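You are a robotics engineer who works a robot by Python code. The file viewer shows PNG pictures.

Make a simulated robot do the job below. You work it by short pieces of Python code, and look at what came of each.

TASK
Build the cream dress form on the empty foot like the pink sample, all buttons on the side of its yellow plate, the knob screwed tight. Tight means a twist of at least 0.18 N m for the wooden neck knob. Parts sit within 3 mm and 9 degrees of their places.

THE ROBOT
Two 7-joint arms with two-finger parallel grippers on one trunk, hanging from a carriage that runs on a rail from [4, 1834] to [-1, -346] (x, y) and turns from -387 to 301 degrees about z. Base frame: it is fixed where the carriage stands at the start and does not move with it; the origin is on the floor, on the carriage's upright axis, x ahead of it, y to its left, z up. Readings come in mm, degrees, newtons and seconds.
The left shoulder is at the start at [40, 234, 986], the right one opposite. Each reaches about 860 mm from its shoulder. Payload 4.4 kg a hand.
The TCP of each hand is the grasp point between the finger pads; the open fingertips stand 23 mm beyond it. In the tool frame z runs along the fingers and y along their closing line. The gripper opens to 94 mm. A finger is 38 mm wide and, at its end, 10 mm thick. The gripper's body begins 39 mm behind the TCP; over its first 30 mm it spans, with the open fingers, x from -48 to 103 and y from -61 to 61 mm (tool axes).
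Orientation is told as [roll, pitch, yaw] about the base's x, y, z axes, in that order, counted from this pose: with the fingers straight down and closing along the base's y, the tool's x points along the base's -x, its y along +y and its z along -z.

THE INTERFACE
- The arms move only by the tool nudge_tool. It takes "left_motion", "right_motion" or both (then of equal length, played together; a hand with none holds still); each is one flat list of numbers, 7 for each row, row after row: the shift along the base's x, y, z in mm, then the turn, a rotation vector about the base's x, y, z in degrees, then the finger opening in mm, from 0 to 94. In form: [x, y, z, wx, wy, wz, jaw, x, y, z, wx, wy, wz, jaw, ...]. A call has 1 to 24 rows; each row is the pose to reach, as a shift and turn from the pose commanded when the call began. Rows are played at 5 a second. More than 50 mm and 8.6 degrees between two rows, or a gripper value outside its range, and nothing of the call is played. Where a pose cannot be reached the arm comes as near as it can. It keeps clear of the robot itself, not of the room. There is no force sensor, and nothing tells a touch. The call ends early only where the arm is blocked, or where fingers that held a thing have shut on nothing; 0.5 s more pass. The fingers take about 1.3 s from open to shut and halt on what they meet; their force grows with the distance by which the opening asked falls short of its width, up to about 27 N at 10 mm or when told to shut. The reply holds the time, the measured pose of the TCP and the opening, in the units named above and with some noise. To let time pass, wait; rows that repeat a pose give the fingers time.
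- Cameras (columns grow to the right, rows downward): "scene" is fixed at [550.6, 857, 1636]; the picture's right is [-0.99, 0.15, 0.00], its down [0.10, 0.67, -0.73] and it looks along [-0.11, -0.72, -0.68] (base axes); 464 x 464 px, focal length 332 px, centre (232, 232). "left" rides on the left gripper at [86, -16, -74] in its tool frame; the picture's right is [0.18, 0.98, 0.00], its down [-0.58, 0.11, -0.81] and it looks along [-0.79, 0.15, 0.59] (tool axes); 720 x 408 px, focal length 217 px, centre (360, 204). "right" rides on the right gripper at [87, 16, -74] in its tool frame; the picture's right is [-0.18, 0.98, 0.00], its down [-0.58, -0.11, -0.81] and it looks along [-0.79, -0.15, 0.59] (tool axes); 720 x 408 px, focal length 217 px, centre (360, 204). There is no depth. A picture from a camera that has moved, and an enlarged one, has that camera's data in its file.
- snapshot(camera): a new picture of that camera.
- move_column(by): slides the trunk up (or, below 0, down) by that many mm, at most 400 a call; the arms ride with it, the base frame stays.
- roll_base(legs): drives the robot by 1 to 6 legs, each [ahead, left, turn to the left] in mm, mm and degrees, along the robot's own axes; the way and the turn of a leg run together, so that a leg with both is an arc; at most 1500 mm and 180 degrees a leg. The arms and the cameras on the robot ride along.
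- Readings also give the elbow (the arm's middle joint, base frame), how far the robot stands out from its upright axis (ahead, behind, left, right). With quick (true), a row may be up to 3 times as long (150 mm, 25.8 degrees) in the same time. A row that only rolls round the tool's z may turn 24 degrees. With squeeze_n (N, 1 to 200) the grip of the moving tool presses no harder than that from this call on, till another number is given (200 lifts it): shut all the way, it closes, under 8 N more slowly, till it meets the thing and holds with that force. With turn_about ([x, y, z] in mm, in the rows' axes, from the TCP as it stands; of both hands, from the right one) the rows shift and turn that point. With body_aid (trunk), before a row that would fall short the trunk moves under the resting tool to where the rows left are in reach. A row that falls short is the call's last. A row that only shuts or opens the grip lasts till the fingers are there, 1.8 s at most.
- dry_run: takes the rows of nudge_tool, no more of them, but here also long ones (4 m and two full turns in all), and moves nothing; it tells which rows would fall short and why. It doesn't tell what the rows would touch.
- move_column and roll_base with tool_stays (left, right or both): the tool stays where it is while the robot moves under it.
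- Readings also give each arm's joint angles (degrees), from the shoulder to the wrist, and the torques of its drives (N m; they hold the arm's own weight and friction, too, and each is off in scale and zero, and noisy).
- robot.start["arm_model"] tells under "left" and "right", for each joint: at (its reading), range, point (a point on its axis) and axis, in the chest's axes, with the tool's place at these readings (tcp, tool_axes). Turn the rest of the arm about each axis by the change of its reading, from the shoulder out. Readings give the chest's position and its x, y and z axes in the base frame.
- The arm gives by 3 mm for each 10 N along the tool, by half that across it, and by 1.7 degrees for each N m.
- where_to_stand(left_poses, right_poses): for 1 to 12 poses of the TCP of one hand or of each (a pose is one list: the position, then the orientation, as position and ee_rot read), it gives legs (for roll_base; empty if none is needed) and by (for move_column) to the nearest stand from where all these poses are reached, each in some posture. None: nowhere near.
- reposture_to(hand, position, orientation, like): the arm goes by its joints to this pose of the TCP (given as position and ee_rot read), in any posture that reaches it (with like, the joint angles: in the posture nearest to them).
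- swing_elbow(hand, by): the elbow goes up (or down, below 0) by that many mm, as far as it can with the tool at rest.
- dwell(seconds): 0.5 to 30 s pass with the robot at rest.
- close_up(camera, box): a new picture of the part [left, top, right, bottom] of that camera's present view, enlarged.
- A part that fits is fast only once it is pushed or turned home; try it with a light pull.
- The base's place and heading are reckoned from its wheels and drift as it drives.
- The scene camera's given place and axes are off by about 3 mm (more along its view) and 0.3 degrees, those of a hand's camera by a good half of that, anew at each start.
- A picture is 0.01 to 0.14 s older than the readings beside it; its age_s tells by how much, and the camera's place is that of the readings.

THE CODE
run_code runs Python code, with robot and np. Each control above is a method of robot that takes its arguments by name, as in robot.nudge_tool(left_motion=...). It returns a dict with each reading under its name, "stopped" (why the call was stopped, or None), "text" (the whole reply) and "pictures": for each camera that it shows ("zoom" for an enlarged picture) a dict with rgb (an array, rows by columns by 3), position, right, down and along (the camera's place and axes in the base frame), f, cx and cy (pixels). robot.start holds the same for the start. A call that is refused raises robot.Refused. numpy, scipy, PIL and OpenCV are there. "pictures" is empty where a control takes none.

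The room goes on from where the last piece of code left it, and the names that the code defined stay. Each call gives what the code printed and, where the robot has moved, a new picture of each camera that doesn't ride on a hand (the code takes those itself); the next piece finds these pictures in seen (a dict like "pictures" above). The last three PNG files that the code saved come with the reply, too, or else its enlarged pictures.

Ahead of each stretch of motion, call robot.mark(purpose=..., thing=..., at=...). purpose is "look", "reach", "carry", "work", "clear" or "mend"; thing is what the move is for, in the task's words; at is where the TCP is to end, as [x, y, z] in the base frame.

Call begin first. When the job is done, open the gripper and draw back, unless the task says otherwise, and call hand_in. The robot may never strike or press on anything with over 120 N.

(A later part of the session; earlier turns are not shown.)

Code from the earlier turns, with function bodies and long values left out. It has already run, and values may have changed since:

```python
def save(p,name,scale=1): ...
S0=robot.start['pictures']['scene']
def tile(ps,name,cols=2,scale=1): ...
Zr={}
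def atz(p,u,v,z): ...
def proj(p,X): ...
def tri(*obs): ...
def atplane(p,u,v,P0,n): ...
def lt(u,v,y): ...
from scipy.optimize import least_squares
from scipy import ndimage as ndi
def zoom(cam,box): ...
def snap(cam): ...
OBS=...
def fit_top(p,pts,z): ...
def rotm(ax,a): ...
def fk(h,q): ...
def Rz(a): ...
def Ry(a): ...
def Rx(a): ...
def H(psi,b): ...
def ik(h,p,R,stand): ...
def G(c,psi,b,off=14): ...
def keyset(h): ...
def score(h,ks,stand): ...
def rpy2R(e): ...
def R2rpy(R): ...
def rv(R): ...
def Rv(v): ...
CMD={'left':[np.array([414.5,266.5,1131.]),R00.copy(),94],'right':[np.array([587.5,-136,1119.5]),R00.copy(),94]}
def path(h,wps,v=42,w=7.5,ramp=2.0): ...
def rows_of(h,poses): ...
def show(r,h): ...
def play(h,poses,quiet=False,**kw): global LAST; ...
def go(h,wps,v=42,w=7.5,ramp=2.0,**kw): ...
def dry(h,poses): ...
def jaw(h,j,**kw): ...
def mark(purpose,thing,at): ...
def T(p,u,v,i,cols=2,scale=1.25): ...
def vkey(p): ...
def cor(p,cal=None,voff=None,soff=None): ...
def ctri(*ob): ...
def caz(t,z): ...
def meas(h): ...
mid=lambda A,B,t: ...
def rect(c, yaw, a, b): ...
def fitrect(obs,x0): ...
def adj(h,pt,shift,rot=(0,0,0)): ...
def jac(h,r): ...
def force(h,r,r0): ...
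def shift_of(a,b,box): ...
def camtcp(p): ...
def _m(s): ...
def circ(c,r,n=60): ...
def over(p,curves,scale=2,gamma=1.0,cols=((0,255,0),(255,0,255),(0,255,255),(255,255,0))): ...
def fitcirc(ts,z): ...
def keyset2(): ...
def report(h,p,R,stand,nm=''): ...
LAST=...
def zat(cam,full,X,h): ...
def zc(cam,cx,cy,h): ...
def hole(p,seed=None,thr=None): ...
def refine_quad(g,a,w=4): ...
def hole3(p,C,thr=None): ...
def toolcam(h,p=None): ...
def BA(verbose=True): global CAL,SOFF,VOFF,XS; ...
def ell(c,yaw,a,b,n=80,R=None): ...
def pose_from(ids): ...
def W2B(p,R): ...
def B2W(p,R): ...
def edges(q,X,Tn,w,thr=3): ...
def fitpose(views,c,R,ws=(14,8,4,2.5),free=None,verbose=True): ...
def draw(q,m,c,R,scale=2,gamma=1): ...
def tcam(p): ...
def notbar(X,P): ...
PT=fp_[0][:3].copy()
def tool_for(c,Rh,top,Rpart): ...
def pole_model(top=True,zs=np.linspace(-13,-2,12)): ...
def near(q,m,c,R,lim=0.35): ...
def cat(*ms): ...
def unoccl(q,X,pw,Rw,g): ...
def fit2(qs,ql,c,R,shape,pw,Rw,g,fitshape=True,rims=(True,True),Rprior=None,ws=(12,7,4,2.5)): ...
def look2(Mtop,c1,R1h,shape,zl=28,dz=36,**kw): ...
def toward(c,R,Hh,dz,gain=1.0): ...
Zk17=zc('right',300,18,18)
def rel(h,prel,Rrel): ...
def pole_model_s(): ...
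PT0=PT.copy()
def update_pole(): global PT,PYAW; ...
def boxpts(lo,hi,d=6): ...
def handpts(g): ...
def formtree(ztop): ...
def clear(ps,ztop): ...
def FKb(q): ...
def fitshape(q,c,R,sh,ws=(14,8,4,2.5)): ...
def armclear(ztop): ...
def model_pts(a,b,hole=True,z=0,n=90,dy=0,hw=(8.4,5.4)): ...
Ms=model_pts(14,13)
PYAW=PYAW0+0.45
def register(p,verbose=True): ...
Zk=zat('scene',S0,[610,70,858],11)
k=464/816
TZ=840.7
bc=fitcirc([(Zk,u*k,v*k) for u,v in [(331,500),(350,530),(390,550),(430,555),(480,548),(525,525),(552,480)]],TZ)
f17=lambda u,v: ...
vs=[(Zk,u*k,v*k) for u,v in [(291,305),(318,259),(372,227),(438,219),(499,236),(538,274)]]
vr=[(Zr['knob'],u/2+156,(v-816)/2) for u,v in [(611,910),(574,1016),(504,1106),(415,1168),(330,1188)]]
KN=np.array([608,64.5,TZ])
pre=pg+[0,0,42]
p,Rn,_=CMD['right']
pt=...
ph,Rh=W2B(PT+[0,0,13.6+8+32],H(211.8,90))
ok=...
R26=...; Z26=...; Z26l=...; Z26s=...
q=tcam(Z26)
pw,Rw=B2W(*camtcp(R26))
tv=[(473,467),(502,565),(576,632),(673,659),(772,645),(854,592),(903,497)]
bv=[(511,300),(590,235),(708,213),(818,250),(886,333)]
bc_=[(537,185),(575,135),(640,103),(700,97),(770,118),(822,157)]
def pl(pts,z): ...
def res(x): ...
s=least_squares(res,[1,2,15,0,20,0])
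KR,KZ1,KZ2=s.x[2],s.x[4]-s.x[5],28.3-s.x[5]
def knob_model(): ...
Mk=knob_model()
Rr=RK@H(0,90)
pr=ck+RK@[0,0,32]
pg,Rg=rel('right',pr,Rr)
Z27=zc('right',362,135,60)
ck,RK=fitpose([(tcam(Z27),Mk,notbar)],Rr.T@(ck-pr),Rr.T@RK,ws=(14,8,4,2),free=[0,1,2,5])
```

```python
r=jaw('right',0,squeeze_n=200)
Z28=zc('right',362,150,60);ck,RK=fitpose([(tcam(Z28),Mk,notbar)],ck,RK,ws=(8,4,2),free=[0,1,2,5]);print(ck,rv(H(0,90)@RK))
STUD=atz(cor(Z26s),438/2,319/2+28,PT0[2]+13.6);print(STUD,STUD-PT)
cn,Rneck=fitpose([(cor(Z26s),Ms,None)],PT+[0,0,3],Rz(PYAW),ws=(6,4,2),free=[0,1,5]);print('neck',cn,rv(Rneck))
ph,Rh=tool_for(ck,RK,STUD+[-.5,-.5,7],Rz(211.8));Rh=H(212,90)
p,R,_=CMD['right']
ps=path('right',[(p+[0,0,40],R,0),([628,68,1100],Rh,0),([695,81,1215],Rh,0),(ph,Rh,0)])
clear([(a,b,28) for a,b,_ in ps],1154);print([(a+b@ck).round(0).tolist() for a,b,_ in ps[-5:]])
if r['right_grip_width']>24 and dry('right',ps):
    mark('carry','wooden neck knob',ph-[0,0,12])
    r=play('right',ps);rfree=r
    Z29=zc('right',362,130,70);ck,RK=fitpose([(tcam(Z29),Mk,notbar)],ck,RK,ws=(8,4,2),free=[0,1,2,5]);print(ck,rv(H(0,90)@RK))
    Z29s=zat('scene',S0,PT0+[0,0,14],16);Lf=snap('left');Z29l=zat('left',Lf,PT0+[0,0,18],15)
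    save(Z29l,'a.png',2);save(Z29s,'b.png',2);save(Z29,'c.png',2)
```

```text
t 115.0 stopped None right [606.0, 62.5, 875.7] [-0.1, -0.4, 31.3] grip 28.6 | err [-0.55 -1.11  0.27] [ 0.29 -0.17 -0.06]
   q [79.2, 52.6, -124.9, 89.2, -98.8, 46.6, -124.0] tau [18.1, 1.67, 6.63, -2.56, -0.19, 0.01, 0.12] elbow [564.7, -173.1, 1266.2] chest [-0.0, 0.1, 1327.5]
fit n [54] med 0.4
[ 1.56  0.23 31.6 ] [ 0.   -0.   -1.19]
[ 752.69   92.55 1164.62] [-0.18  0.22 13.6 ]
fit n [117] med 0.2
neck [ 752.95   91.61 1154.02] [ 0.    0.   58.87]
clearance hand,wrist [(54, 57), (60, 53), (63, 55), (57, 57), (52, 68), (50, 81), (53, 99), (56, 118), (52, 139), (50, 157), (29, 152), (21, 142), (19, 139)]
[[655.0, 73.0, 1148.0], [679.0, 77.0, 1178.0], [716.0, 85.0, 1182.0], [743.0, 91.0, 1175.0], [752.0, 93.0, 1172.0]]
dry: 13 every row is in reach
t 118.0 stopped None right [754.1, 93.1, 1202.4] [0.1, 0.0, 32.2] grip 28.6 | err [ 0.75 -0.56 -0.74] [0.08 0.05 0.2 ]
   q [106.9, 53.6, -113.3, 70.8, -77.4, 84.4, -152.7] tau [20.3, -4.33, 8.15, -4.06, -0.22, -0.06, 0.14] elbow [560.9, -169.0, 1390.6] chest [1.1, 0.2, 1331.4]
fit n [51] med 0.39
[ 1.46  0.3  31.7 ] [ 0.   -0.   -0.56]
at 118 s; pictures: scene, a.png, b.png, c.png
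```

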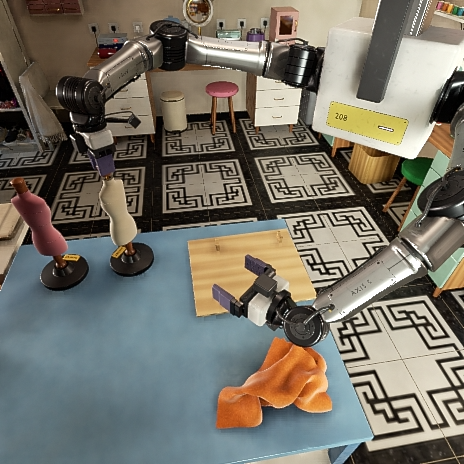

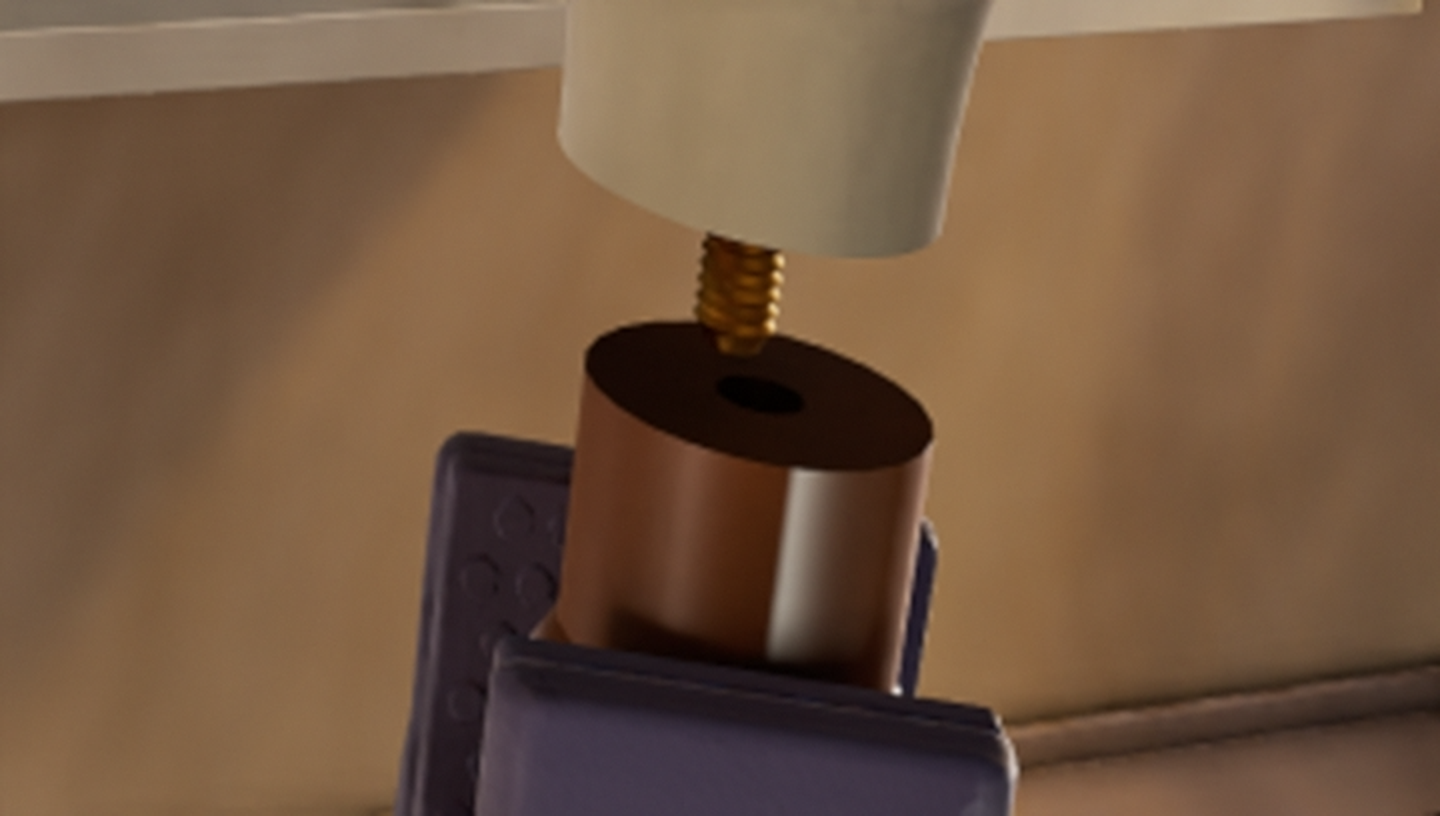

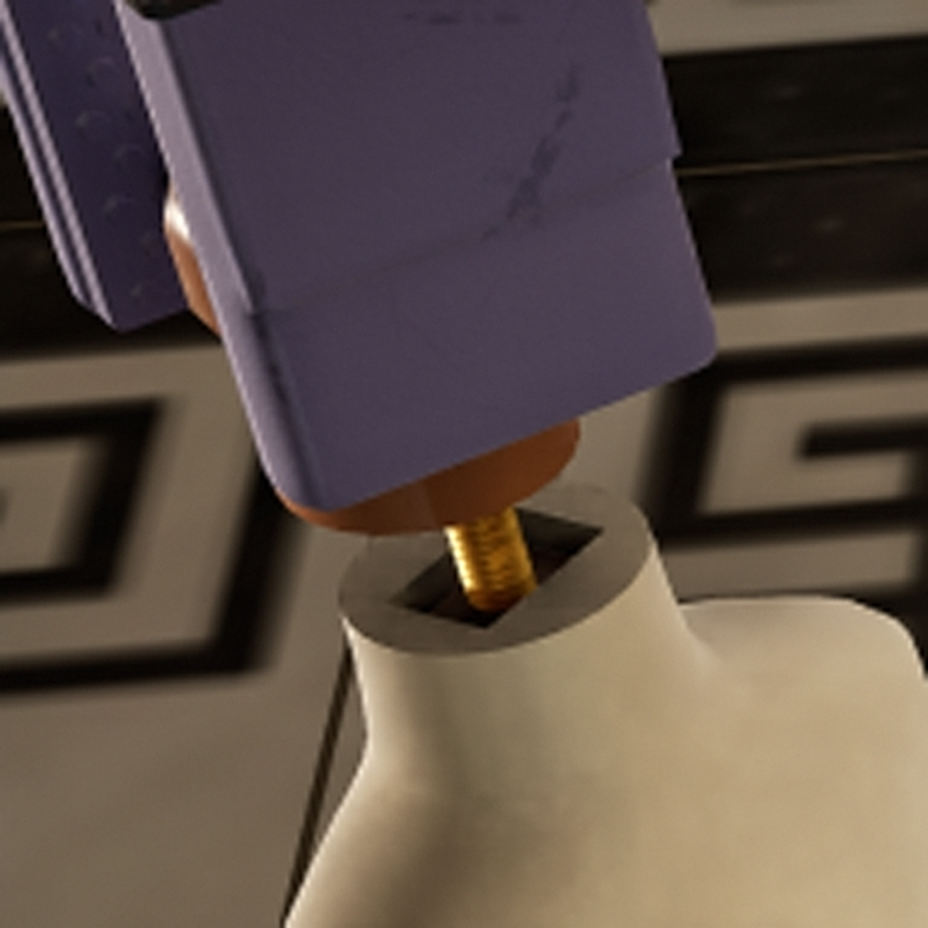

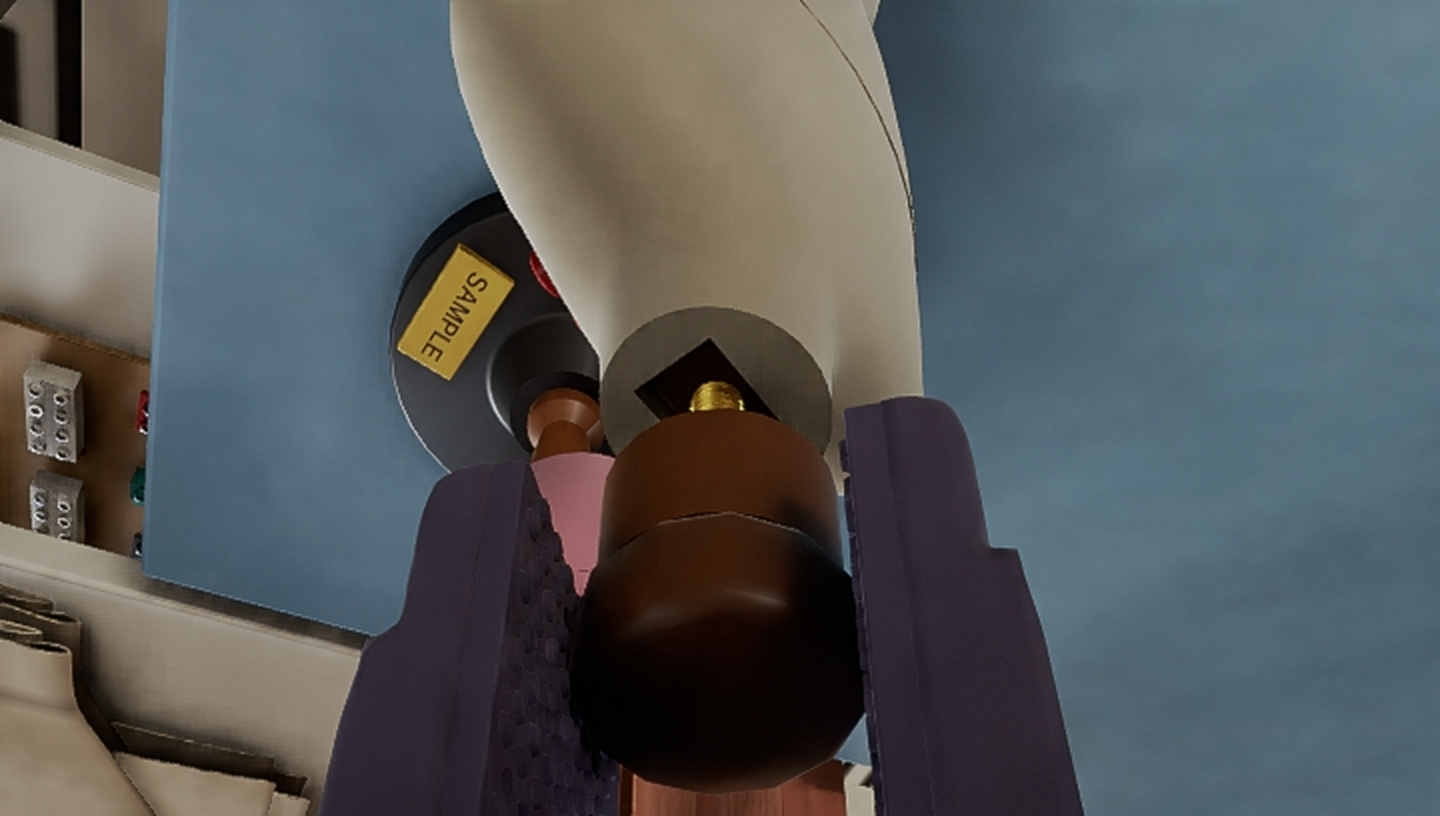

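```python
def register(p,verbose=True):
    q=cor(p);tot=np.array([0.15,2.7])*p['f']/1843;q['cx']+=tot[0];q['cy']+=tot[1];return q
def ring(r,a0=0,a1=360,z=0,st=6):
    A=np.arange(a0,a1,st);return np.array([Rz(a)@[r,0,z] for a in A]),np.array([Rz(a)@[0,1,0] for a in A]),np.zeros(len(A))
def studm():
    P=[Rz(132+s*90)@[2.75,0,z] for s in (1,-1) for z in np.linspace(-7,-2,12)];return np.array(P),np.tile([0,0,1.],(24,1)),np.zeros(24)
ql=register(Z29l);qs=cor(Z29s)
print('stud',tri((cor(Z26s),438/2,319/2+28),(ql,739/2,348/2)),tri((cor(Z26s),438/2,319/2+28),(register(Z26l),(1387-928)/2+128,464/2)),'ref',ctri(*OBS[29])[0]-PT0)
c=tri((ql,760/2,395/2),(qs,430/2,455/2))[0]
ml=cat(ring(13),ring(3.2,st=15));ms_=ring(13,70,170)
c,_=fitpose([(ql,ml,None),(qs,ms_,None)],c,np.eye(3),ws=(12,8,4,2.5),free=[0,1,2]);print(c,c-STUD)
sm=cat(studm(),ring(2,st=20));sm=(sm[0]+STUD-c,sm[1],sm[2])
save({'rgb':draw(ql,cat(ml,sm),c,np.eye(3),2,.6)},'a.png');save({'rgb':draw(qs,ms_,c,np.eye(3),2,.7)},'b.png')
pw,Rw=B2W(*camtcp(Z29))
mk=lambda X,P:(P@Rz(PYAW).T@Rz(212)[:,0])>1
cn_,Rn_=fitpose([(tcam(Z29),Ms,mk)],Rw.T@(STUD-[0,0,10.6]-c)+ck,Rw.T@Rz(PYAW),ws=(12,8,4,2),free=[0,1,2]);print('hand cam: knob - neck',Rw@(ck-cn_))
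```

```text
stud (array([ 752.88,   92.78, 1164.54]), array([0.29, 0.29])) (array([ 752.88,   92.19, 1164.32]), array([0.1, 0.1])) ref [-0.09 -0.04 13.57]
fit n [82, 17] med 0.44
[ 755.33   93.39 1167.33] [2.64 0.84 2.72]
fit n [59] med 0.12
hand cam: knob - neck [ 0.32  0.38 16.43]
at 118 s; pictures: a.png, b.png
```

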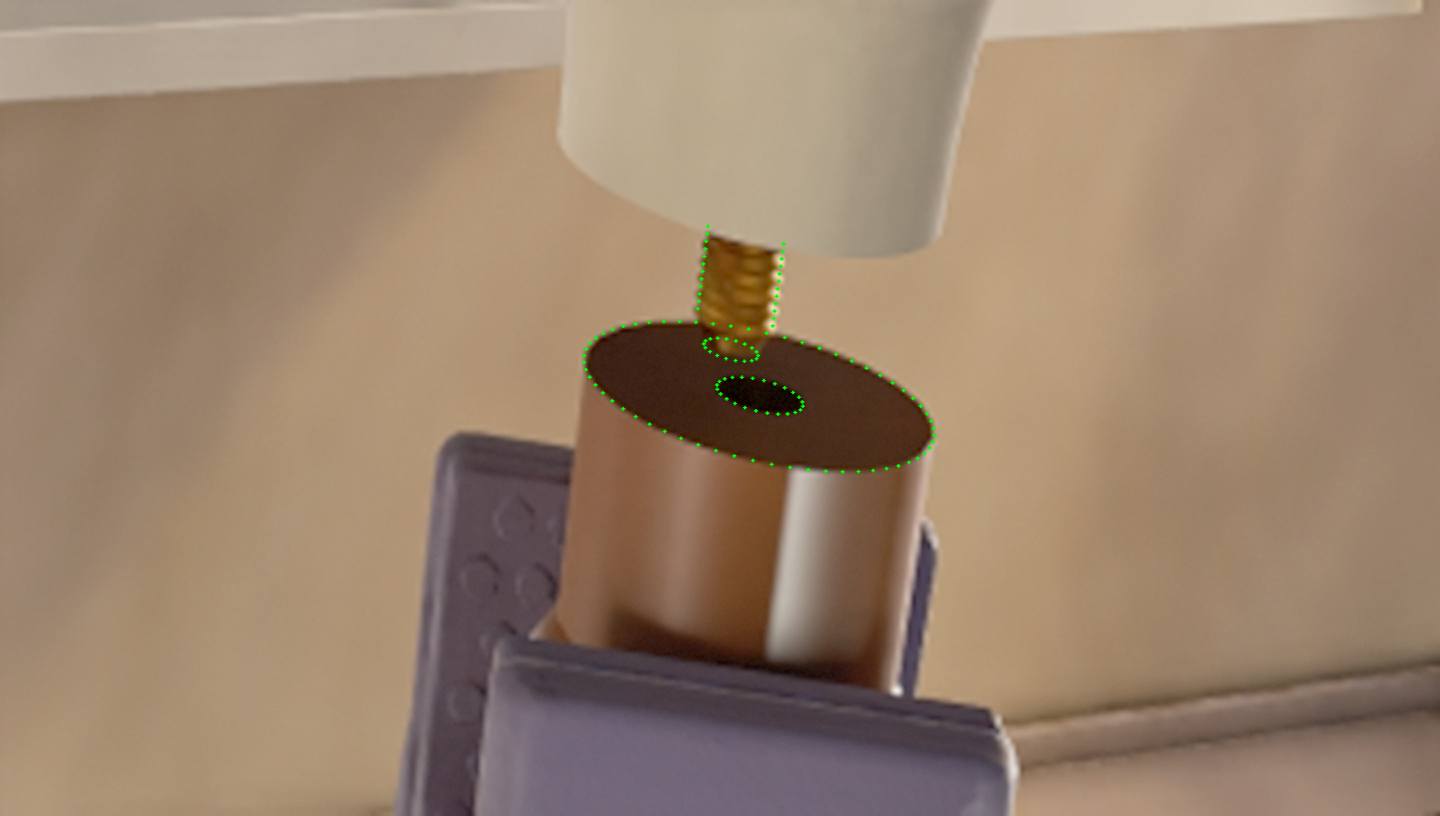

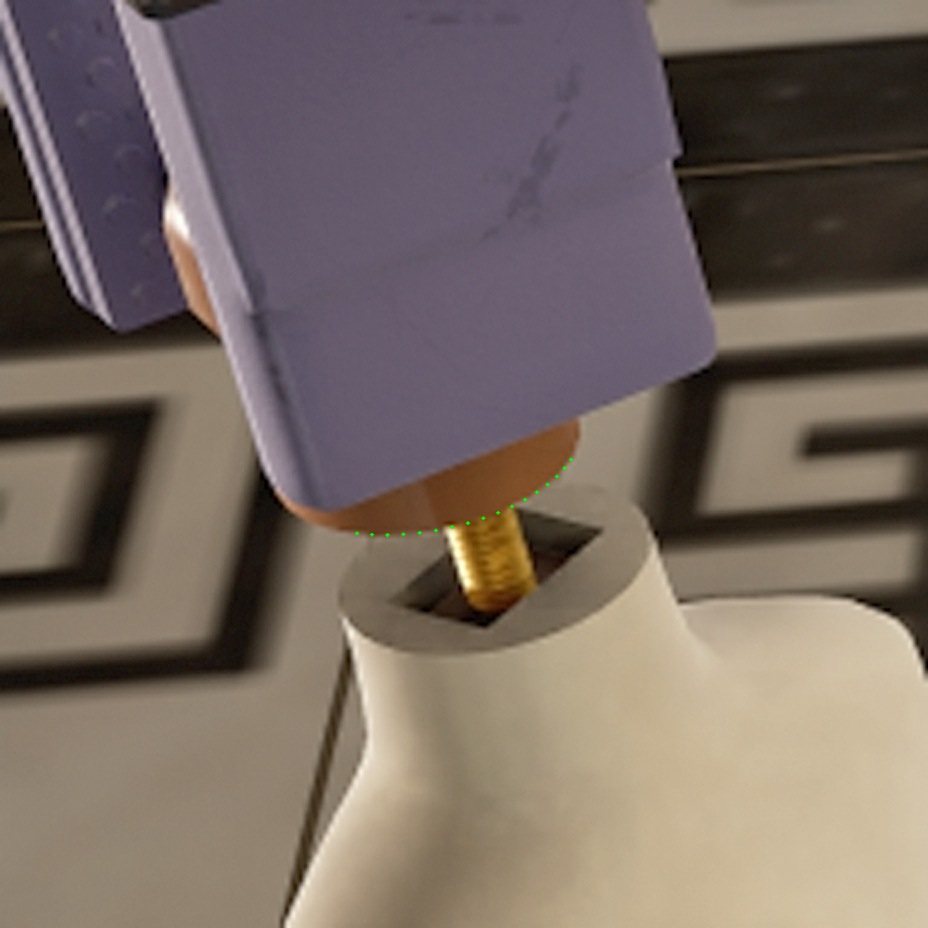

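```python
STUD=np.array([752.85,92.3,1164.5])
def knoblook(c,bore=True,sv=True):
    zs_=zat('scene',S0,PT0+[0,0,14],16);zl_=zoom('left',LBOX)
    ql=register(zl_);qs=cor(zs_)
    ml=cat(ring(13),ring(3.2,st=15)) if bore else ring(13,40,225)
    c,_=fitpose([(ql,ml,None),(qs,ms_,None)],c,np.eye(3),ws=(10,6,4,2.5),free=[0,1,2]);print('knob bottom',c,'- stud tip',c-STUD)
    if sv: save({'rgb':draw(ql,ml,c,np.eye(3),2,.6)},'a.png');save({'rgb':draw(qs,ms_,c,np.eye(3),2,.7)},'b.png')
    return c
u=proj(cor(Lf),PT0+[0,0,14]);LBOX=[u[0]-15*720/408,u[1]-15,u[0]+15*720/408,u[1]+15]
p,R,_=CMD['right'];d=np.r_[(STUD-c)[:2],-1.9]
r=play('right',[(p+d*t,R,0) for t in (.5,1)]);rfree=r
c=knoblook(c+d)
```

```text
t 118.9 stopped None right [751.2, 92.1, 1200.6] [0.1, 0.0, 32.2] grip 28.6 | err [ 0.33 -0.48 -0.64] [0.08 0.05 0.2 ]
   q [106.8, 54.0, -113.3, 71.8, -77.6, 84.1, -152.2] tau [20.18, -4.51, 8.28, -4.07, -0.26, -0.04, 0.12] elbow [561.4, -175.4, 1391.7] chest [1.2, 0.2, 1331.4]
fit n [78, 17] med 0.33
knob bottom [ 753.28   92.26 1165.56] - stud tip [ 0.43 -0.04  1.06]
at 119 s; pictures: scene, a.png, b.png
```

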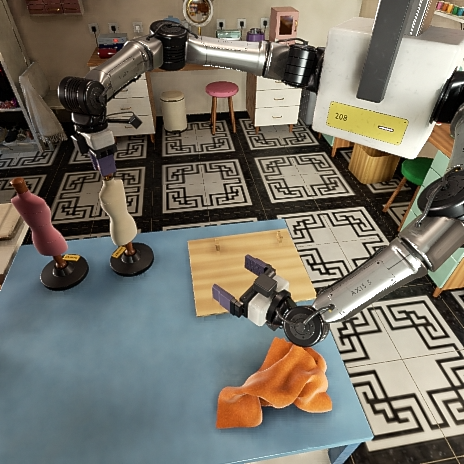

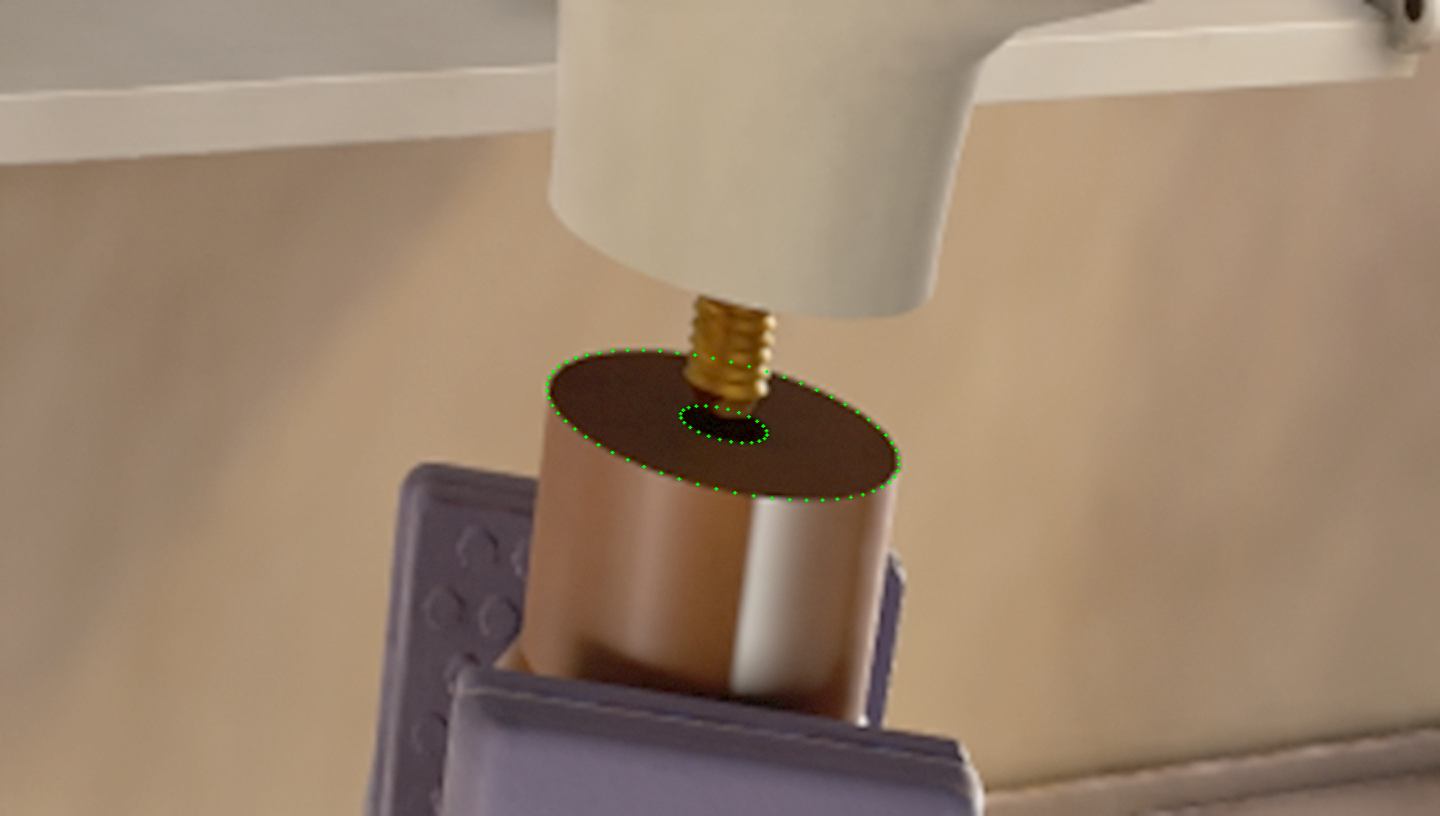

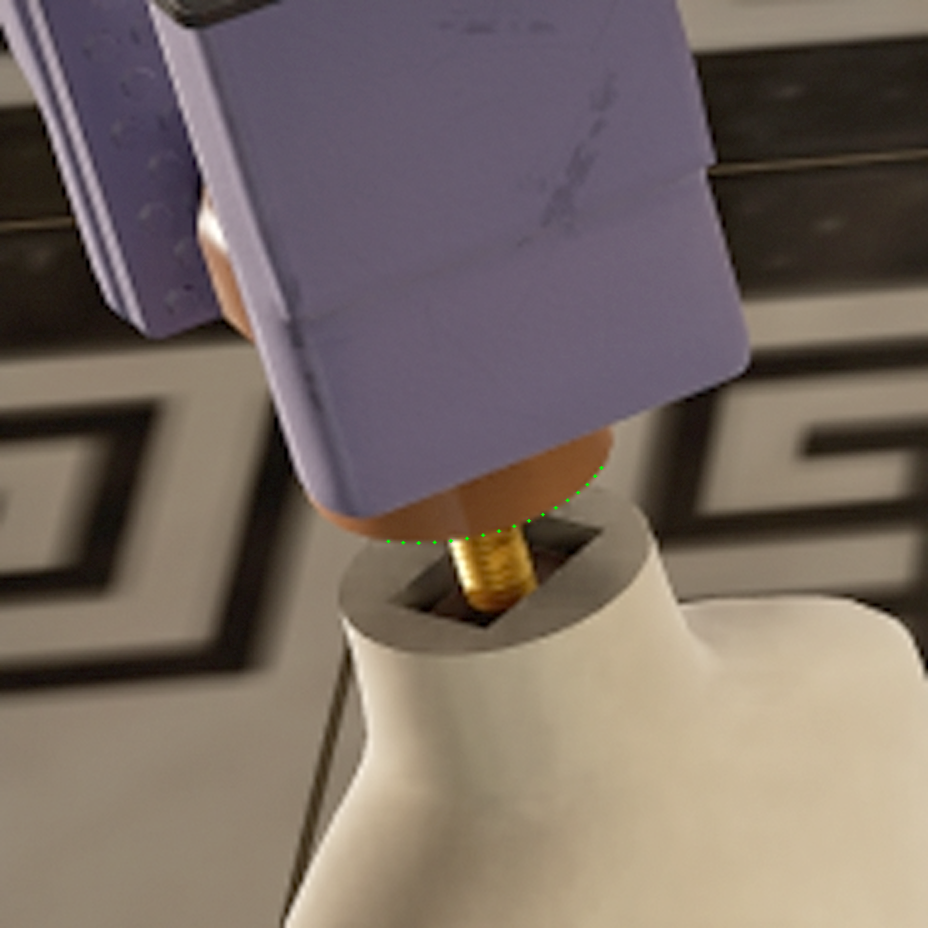

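```python
p,R,_=CMD['right'];p=p+[-0.3,0,0]
r=play('right',[(p-[0,0,z],R,0) for z in (1,2.5,4,5.5)]);print(force('right',r,rfree))
dz=r['right_position'][2]-rfree['right_position'][2]
c=knoblook(c+[-.3,0,dz],bore=False)
```

```text
t 119.9 stopped None right [750.8, 91.9, 1196.8] [0.1, 0.0, 32.2] grip 28.6 | err [ 0.23 -0.68  1.06] [0.08 0.05 0.2 ]
   q [106.3, 54.1, -113.3, 72.0, -77.8, 83.6, -152.0] tau [20.51, -4.84, 8.49, -4.27, -0.1, -0.02, 0.08] elbow [561.6, -174.9, 1387.4] chest [1.1, 0.2, 1331.4]
[ 0.43  0.47  0.68 -0.01  0.2   0.03]
fit n [5, 6] med 0.31
knob bottom [ 753.4    90.47 1163.21] - stud tip [ 0.55 -1.83 -1.29]
at 120 s; pictures: scene, a.png, b.png
```

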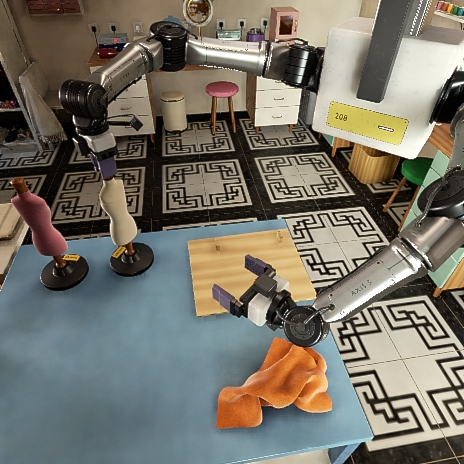

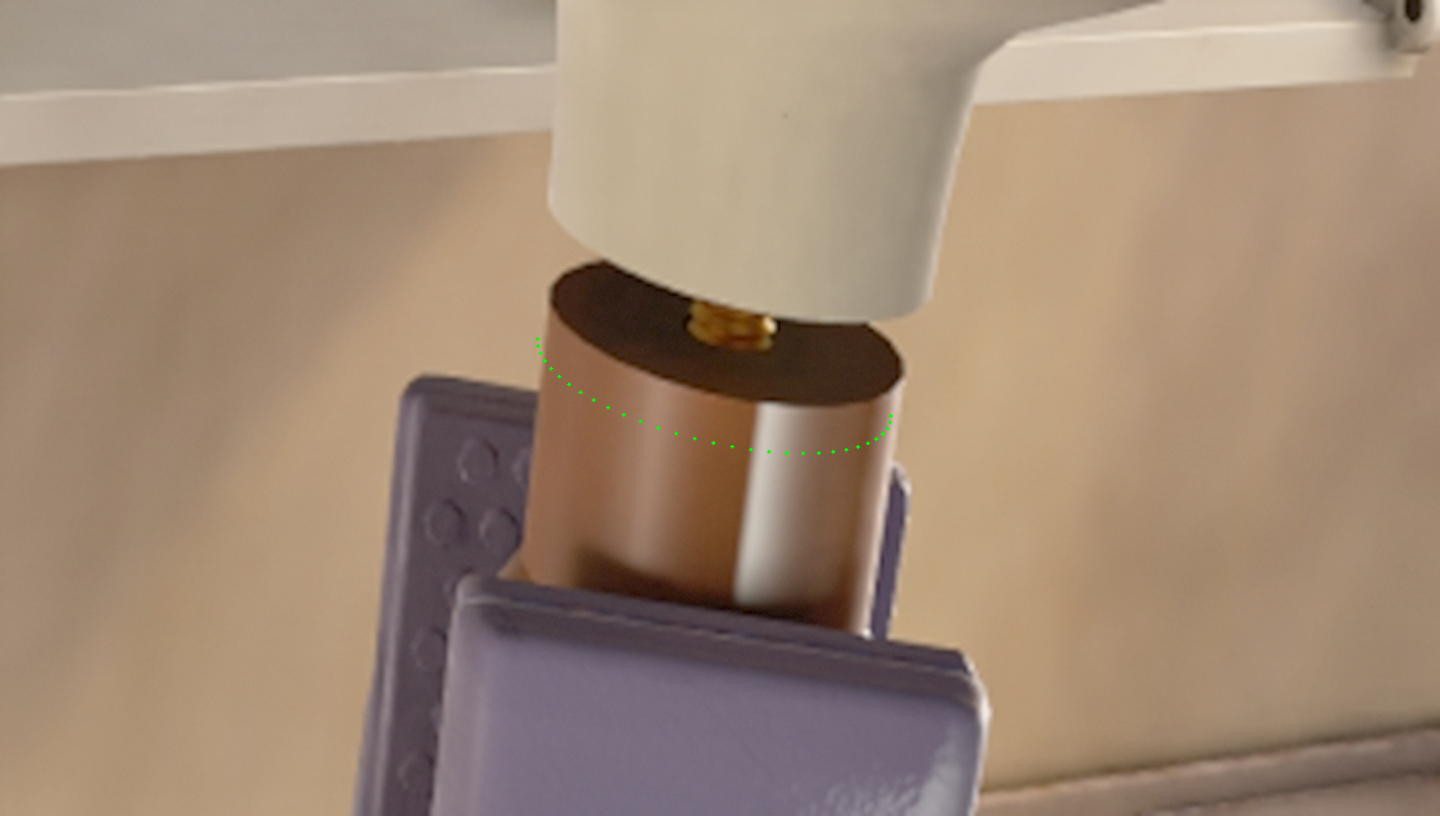

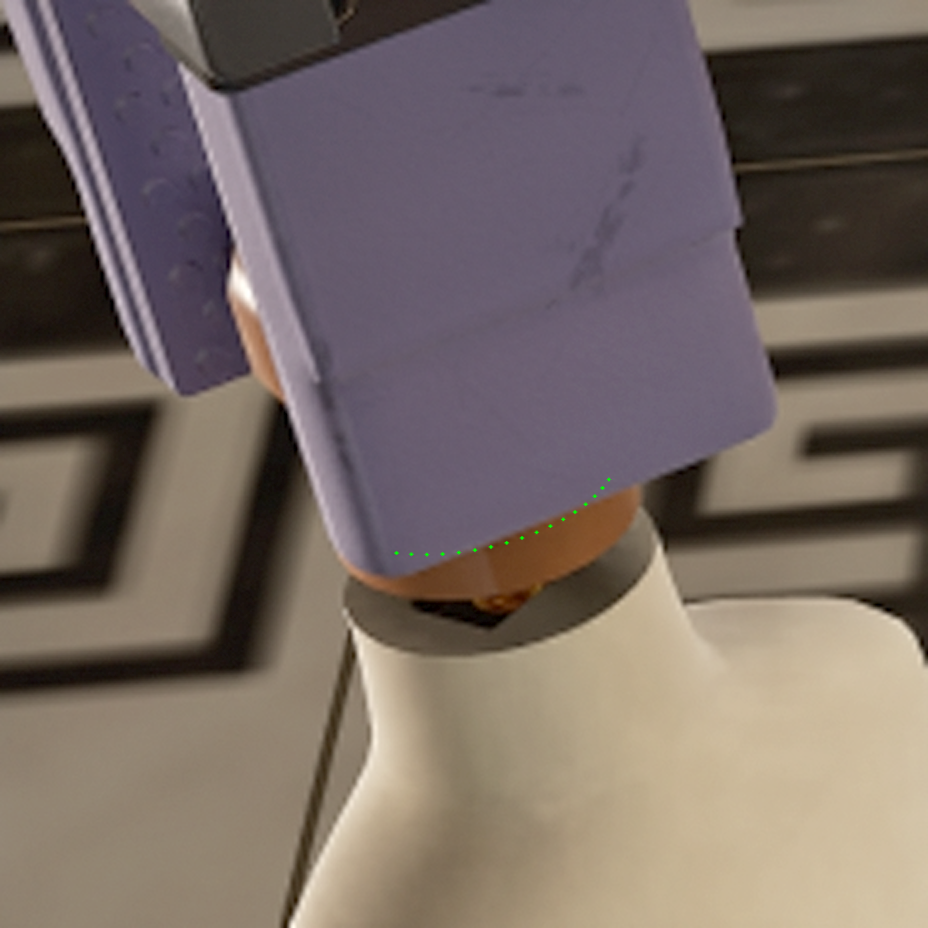

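```python
c=knoblook(np.array([752.7,92.1,1158.6]),bore=False,sv=False);rfree=LAST
p,R,_=CMD['right']
r=play('right',[(p-[0,0,z],R,0) for z in (1.5,3)]);print(force('right',r,rfree))
zl_=zoom('left',LBOX);save(zl_,'c.png',1.5)
c=knoblook(c-[0,0,1.3],bore=False)
```

```text
fit n [31, 17] med 0.15
knob bottom [ 752.17   92.4  1159.65] - stud tip [-0.68  0.1  -4.85]
t 120.6 stopped None right [751.9, 91.7, 1193.3] [-0.2, 0.2, 32.2] grip 28.6 | err [ 1.33 -0.88  0.56] [-0.28  0.06  0.2 ]
   q [106.1, 53.9, -113.3, 71.8, -77.9, 83.6, -152.0] tau [19.59, -4.86, 7.82, -3.56, -0.13, -0.06, 0.15] elbow [565.8, -174.2, 1386.7] chest [1.4, 0.1, 1331.5]
[-1.51 -0.01 -2.04  0.01 -0.27 -0.06]
fit n [31, 17] med 0.3
knob bottom [ 752.98   93.01 1158.21] - stud tip [ 0.13  0.71 -6.29]
at 121 s; pictures: scene, c.png, a.png, b.png
```

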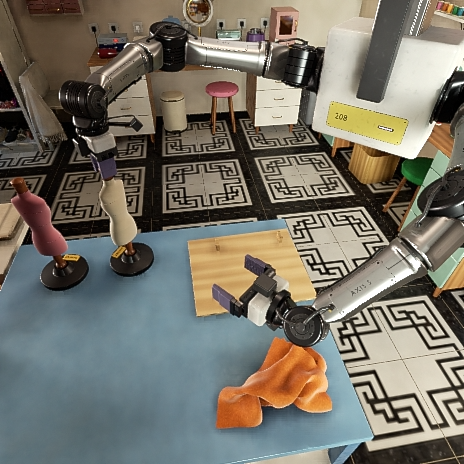

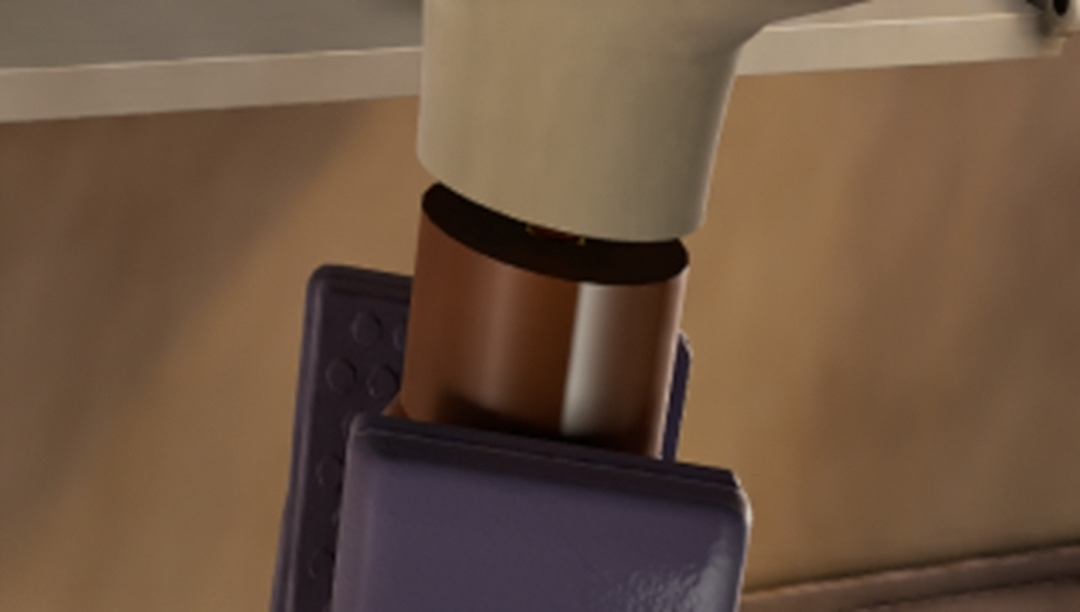

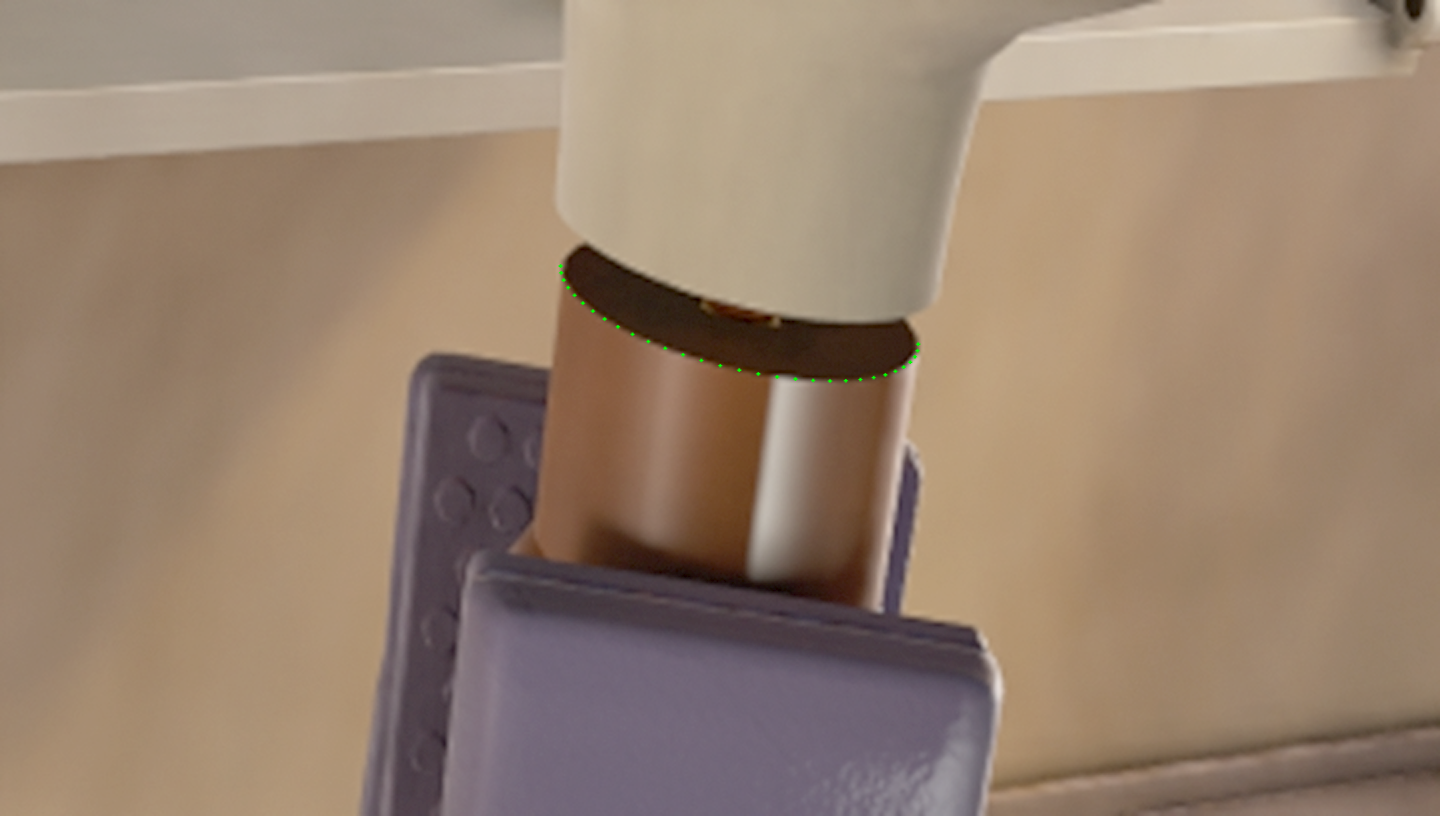

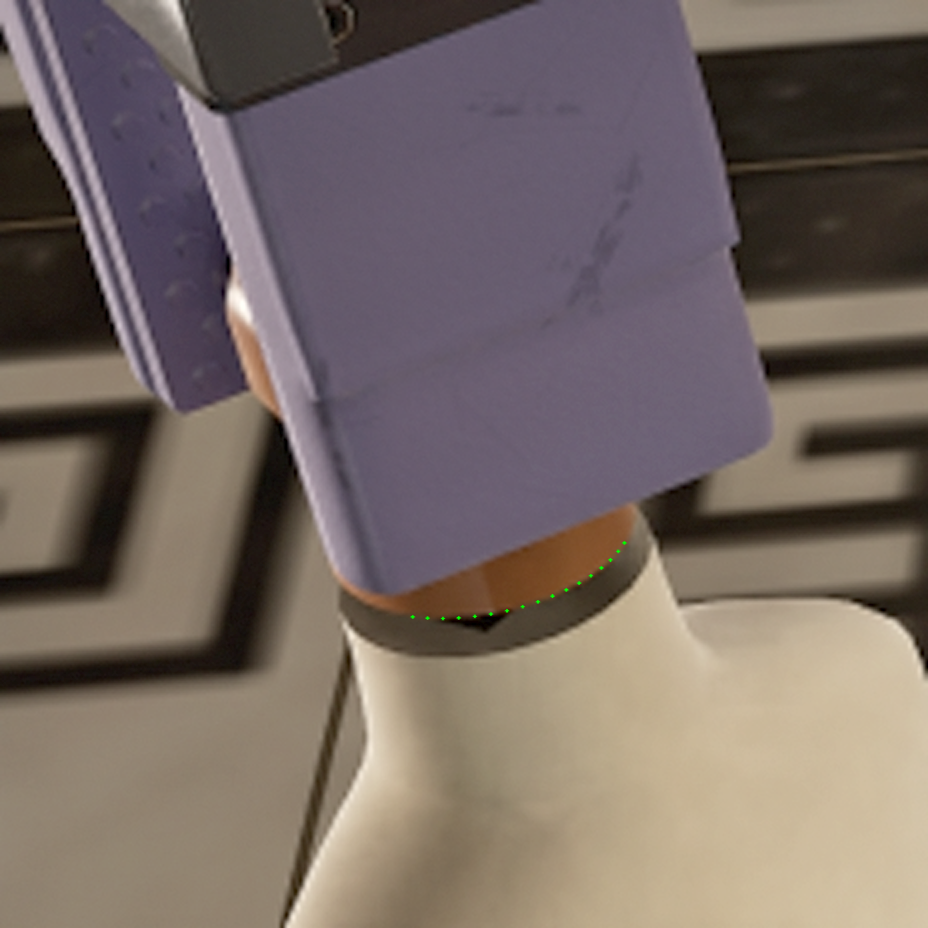

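```python
FBOX=[105,233,157,285];Zf0=zoom('scene',FBOX);Zbody0=zat('scene',S0,[753,92,1050],45)
def plate_pose(z):
    q=cor(z);im=z['rgb'].astype(float);m=(im[...,0]>130)&(im[...,1]>95)&(im[...,2]<0.55*im[...,1])&(im[...,1]>0.66*im[...,0])
    lab,n=ndi.label(ndi.binary_closing(m,iterations=2));k=np.argmax(np.bincount(lab.ravel())[1:])+1;m=ndi.binary_fill_holes(lab==k)
    v,u=np.nonzero(m);c=atz(q,u.mean()+.5,v.mean()+.5,860);return c[:2],np.degrees(np.arctan2(c[1]-92.4,c[0]-752.4))
print(plate_pose(Zf0))
def turn(a,dz=0,off=(0,0),j=None,w=20,**kw):
    "roll by a degrees (below 0: clockwise from above) about the knob's axis"
    p,R,j0=CMD['right'];ax=p+R@[off[0],off[1],0];L=abs(a)/w;n=int(np.ceil(L+min(1.5,L)));ta=min(max(n-L,1e-3),n/2,1.5);t=np.arange(1,n+1);vm=1/(n-ta)
    s=np.where(t<ta,vm*t*t/(2*ta),np.where(t>n-ta,1-vm*(n-t)**2/(2*ta),vm*(t-ta/2)))
    return play('right',[(ax+Rz(a*x)@(p-ax)+[0,0,dz*x],Rz(a*x)@R,j0 if j is None else j) for x in s],**kw)
def gap(sv='a.png'):
    "height of the knob's lower rim over the neck's rim, seen from the left hand"
    z=zoom('left',LBOX);q=register(z);im=z['rgb'].astype(float);out=[]
    for a in range(105,160,3):
        zz=np.arange(1148,1163,.02);X=STUD*[1,1,0]+Rz(a)@[13,0,0]+zz[:,None]*[0,0,1];uv=proj(q,X)
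        pr=ndi.map_coordinates(im[...,0],[uv[:,1]-.5,uv[:,0]-.5],order=1);g=ndi.gaussian_filter1d(pr,8,order=1);i=g.argmin();out.append((zz[i],zz[i+g[i:].argmax()]))
    o=np.median(out,0);print('neck rim',o[0].round(2),'gap',(o[1]-o[0]).round(2),'plate',plate_pose(zoom('scene',FBOX)))
    if sv: save({'rgb':(255*(im/255)**.7).astype(np.uint8)},sv,1.5)
    return o[1]-o[0]
g0=gap()
mark('work','wooden neck knob',CMD['right'][0]-[0,0,4])
try: r=turn(-150,dz=-1.5,off=(-1.1,0))
except robot.Refused as e: print(e)
g1=gap();save(snap('right'),'b.png',1.5)
```

```text
(array([794.25,  66.98]), np.float64(-31.274067398560017))
neck rim 1154.66 gap 3.7 plate (array([794.25,  66.98]), np.float64(-31.27843723208539))
t 122.9 stopped None right [752.2, 95.7, 1195.0] [0.3, 0.0, -117.8] grip 28.6 | err [0.18 1.57 3.76] [-0.14 -0.27  0.2 ]
   q [111.3, 51.9, -123.0, 71.6, -72.6, 79.4, -3.0] tau [17.58, -4.84, 6.06, -4.12, -0.17, -0.21, 0.13] elbow [560.8, -166.0, 1406.1] chest [1.6, 0.2, 1331.2]
neck rim 1154.16 gap 3.26 plate (array([794.25,  66.98]), np.float64(-31.27808961778927))
at 123 s; pictures: scene, a.png, b.png
```

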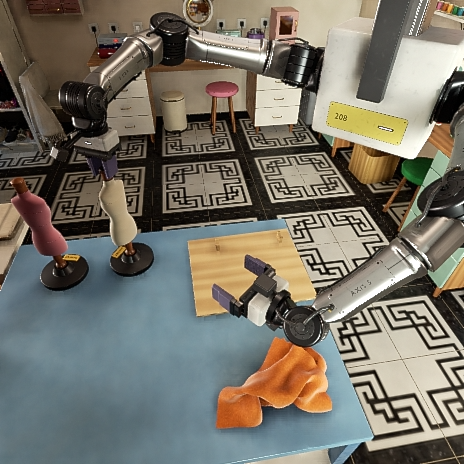

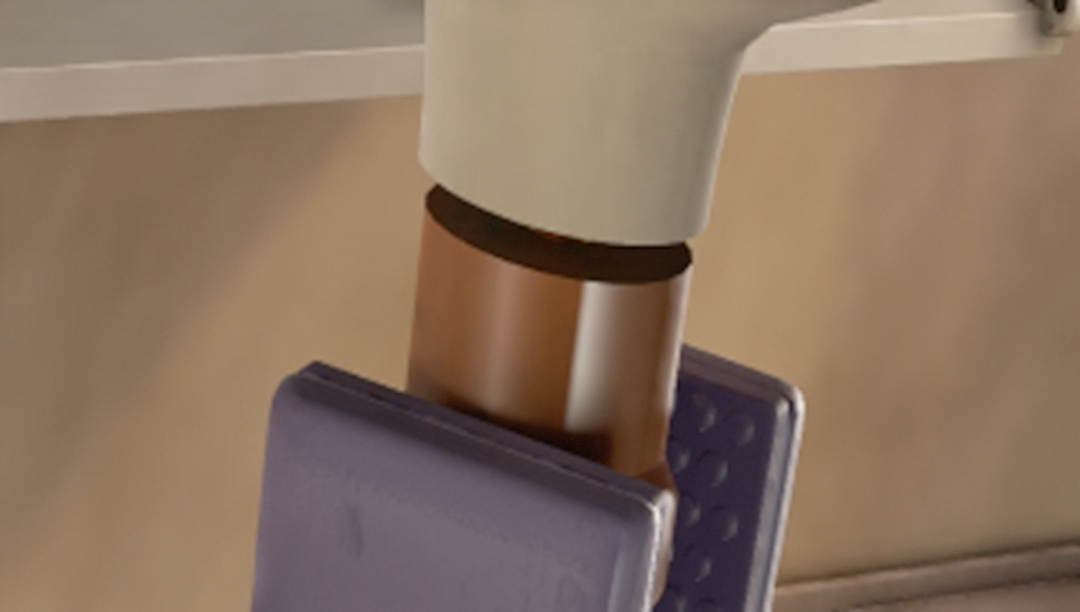

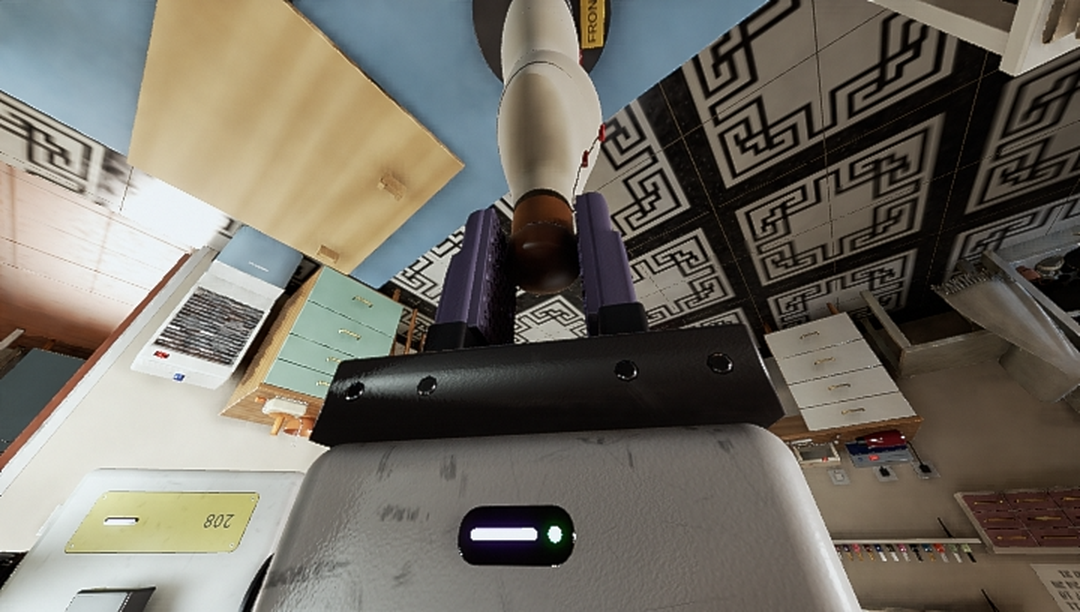

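```python
r=turn(-166,dz=0.3,off=(-1.1,0),w=22)
g2=gap()
c=knoblook(np.array([753,93,1157.2]),bore=False)
print(CMD['right'][0],[l for l in r['text'].split('\n') if 'allow' in l])
```

```text
t 125.3 stopped None right [752.2, 92.3, 1193.5] [-0.1, -0.2, 76.3] grip 28.6 | err [0.97 0.21 1.96] [ 0.17 -0.14  0.3 ]
   q [111.6, 52.4, -123.4, 72.1, -72.5, 79.1, 162.7] tau [17.86, -5.47, 6.97, -4.65, -0.16, -0.07, 0.07] elbow [562.3, -169.1, 1404.4] chest [1.4, 0.2, 1331.3]
neck rim 1153.82 gap 2.82 plate (array([794.25,  66.98]), np.float64(-31.267573964862837))
fit n [31, 15] med 0.3
knob bottom [ 753.41   92.56 1156.67] - stud tip [ 0.56  0.26 -7.83]
[ 751.23   92.09 1191.54] ["right joints allow a turn about the tool's z of: [10.0, -330.0]"]
at 125 s; pictures: scene, a.png, b.png
```

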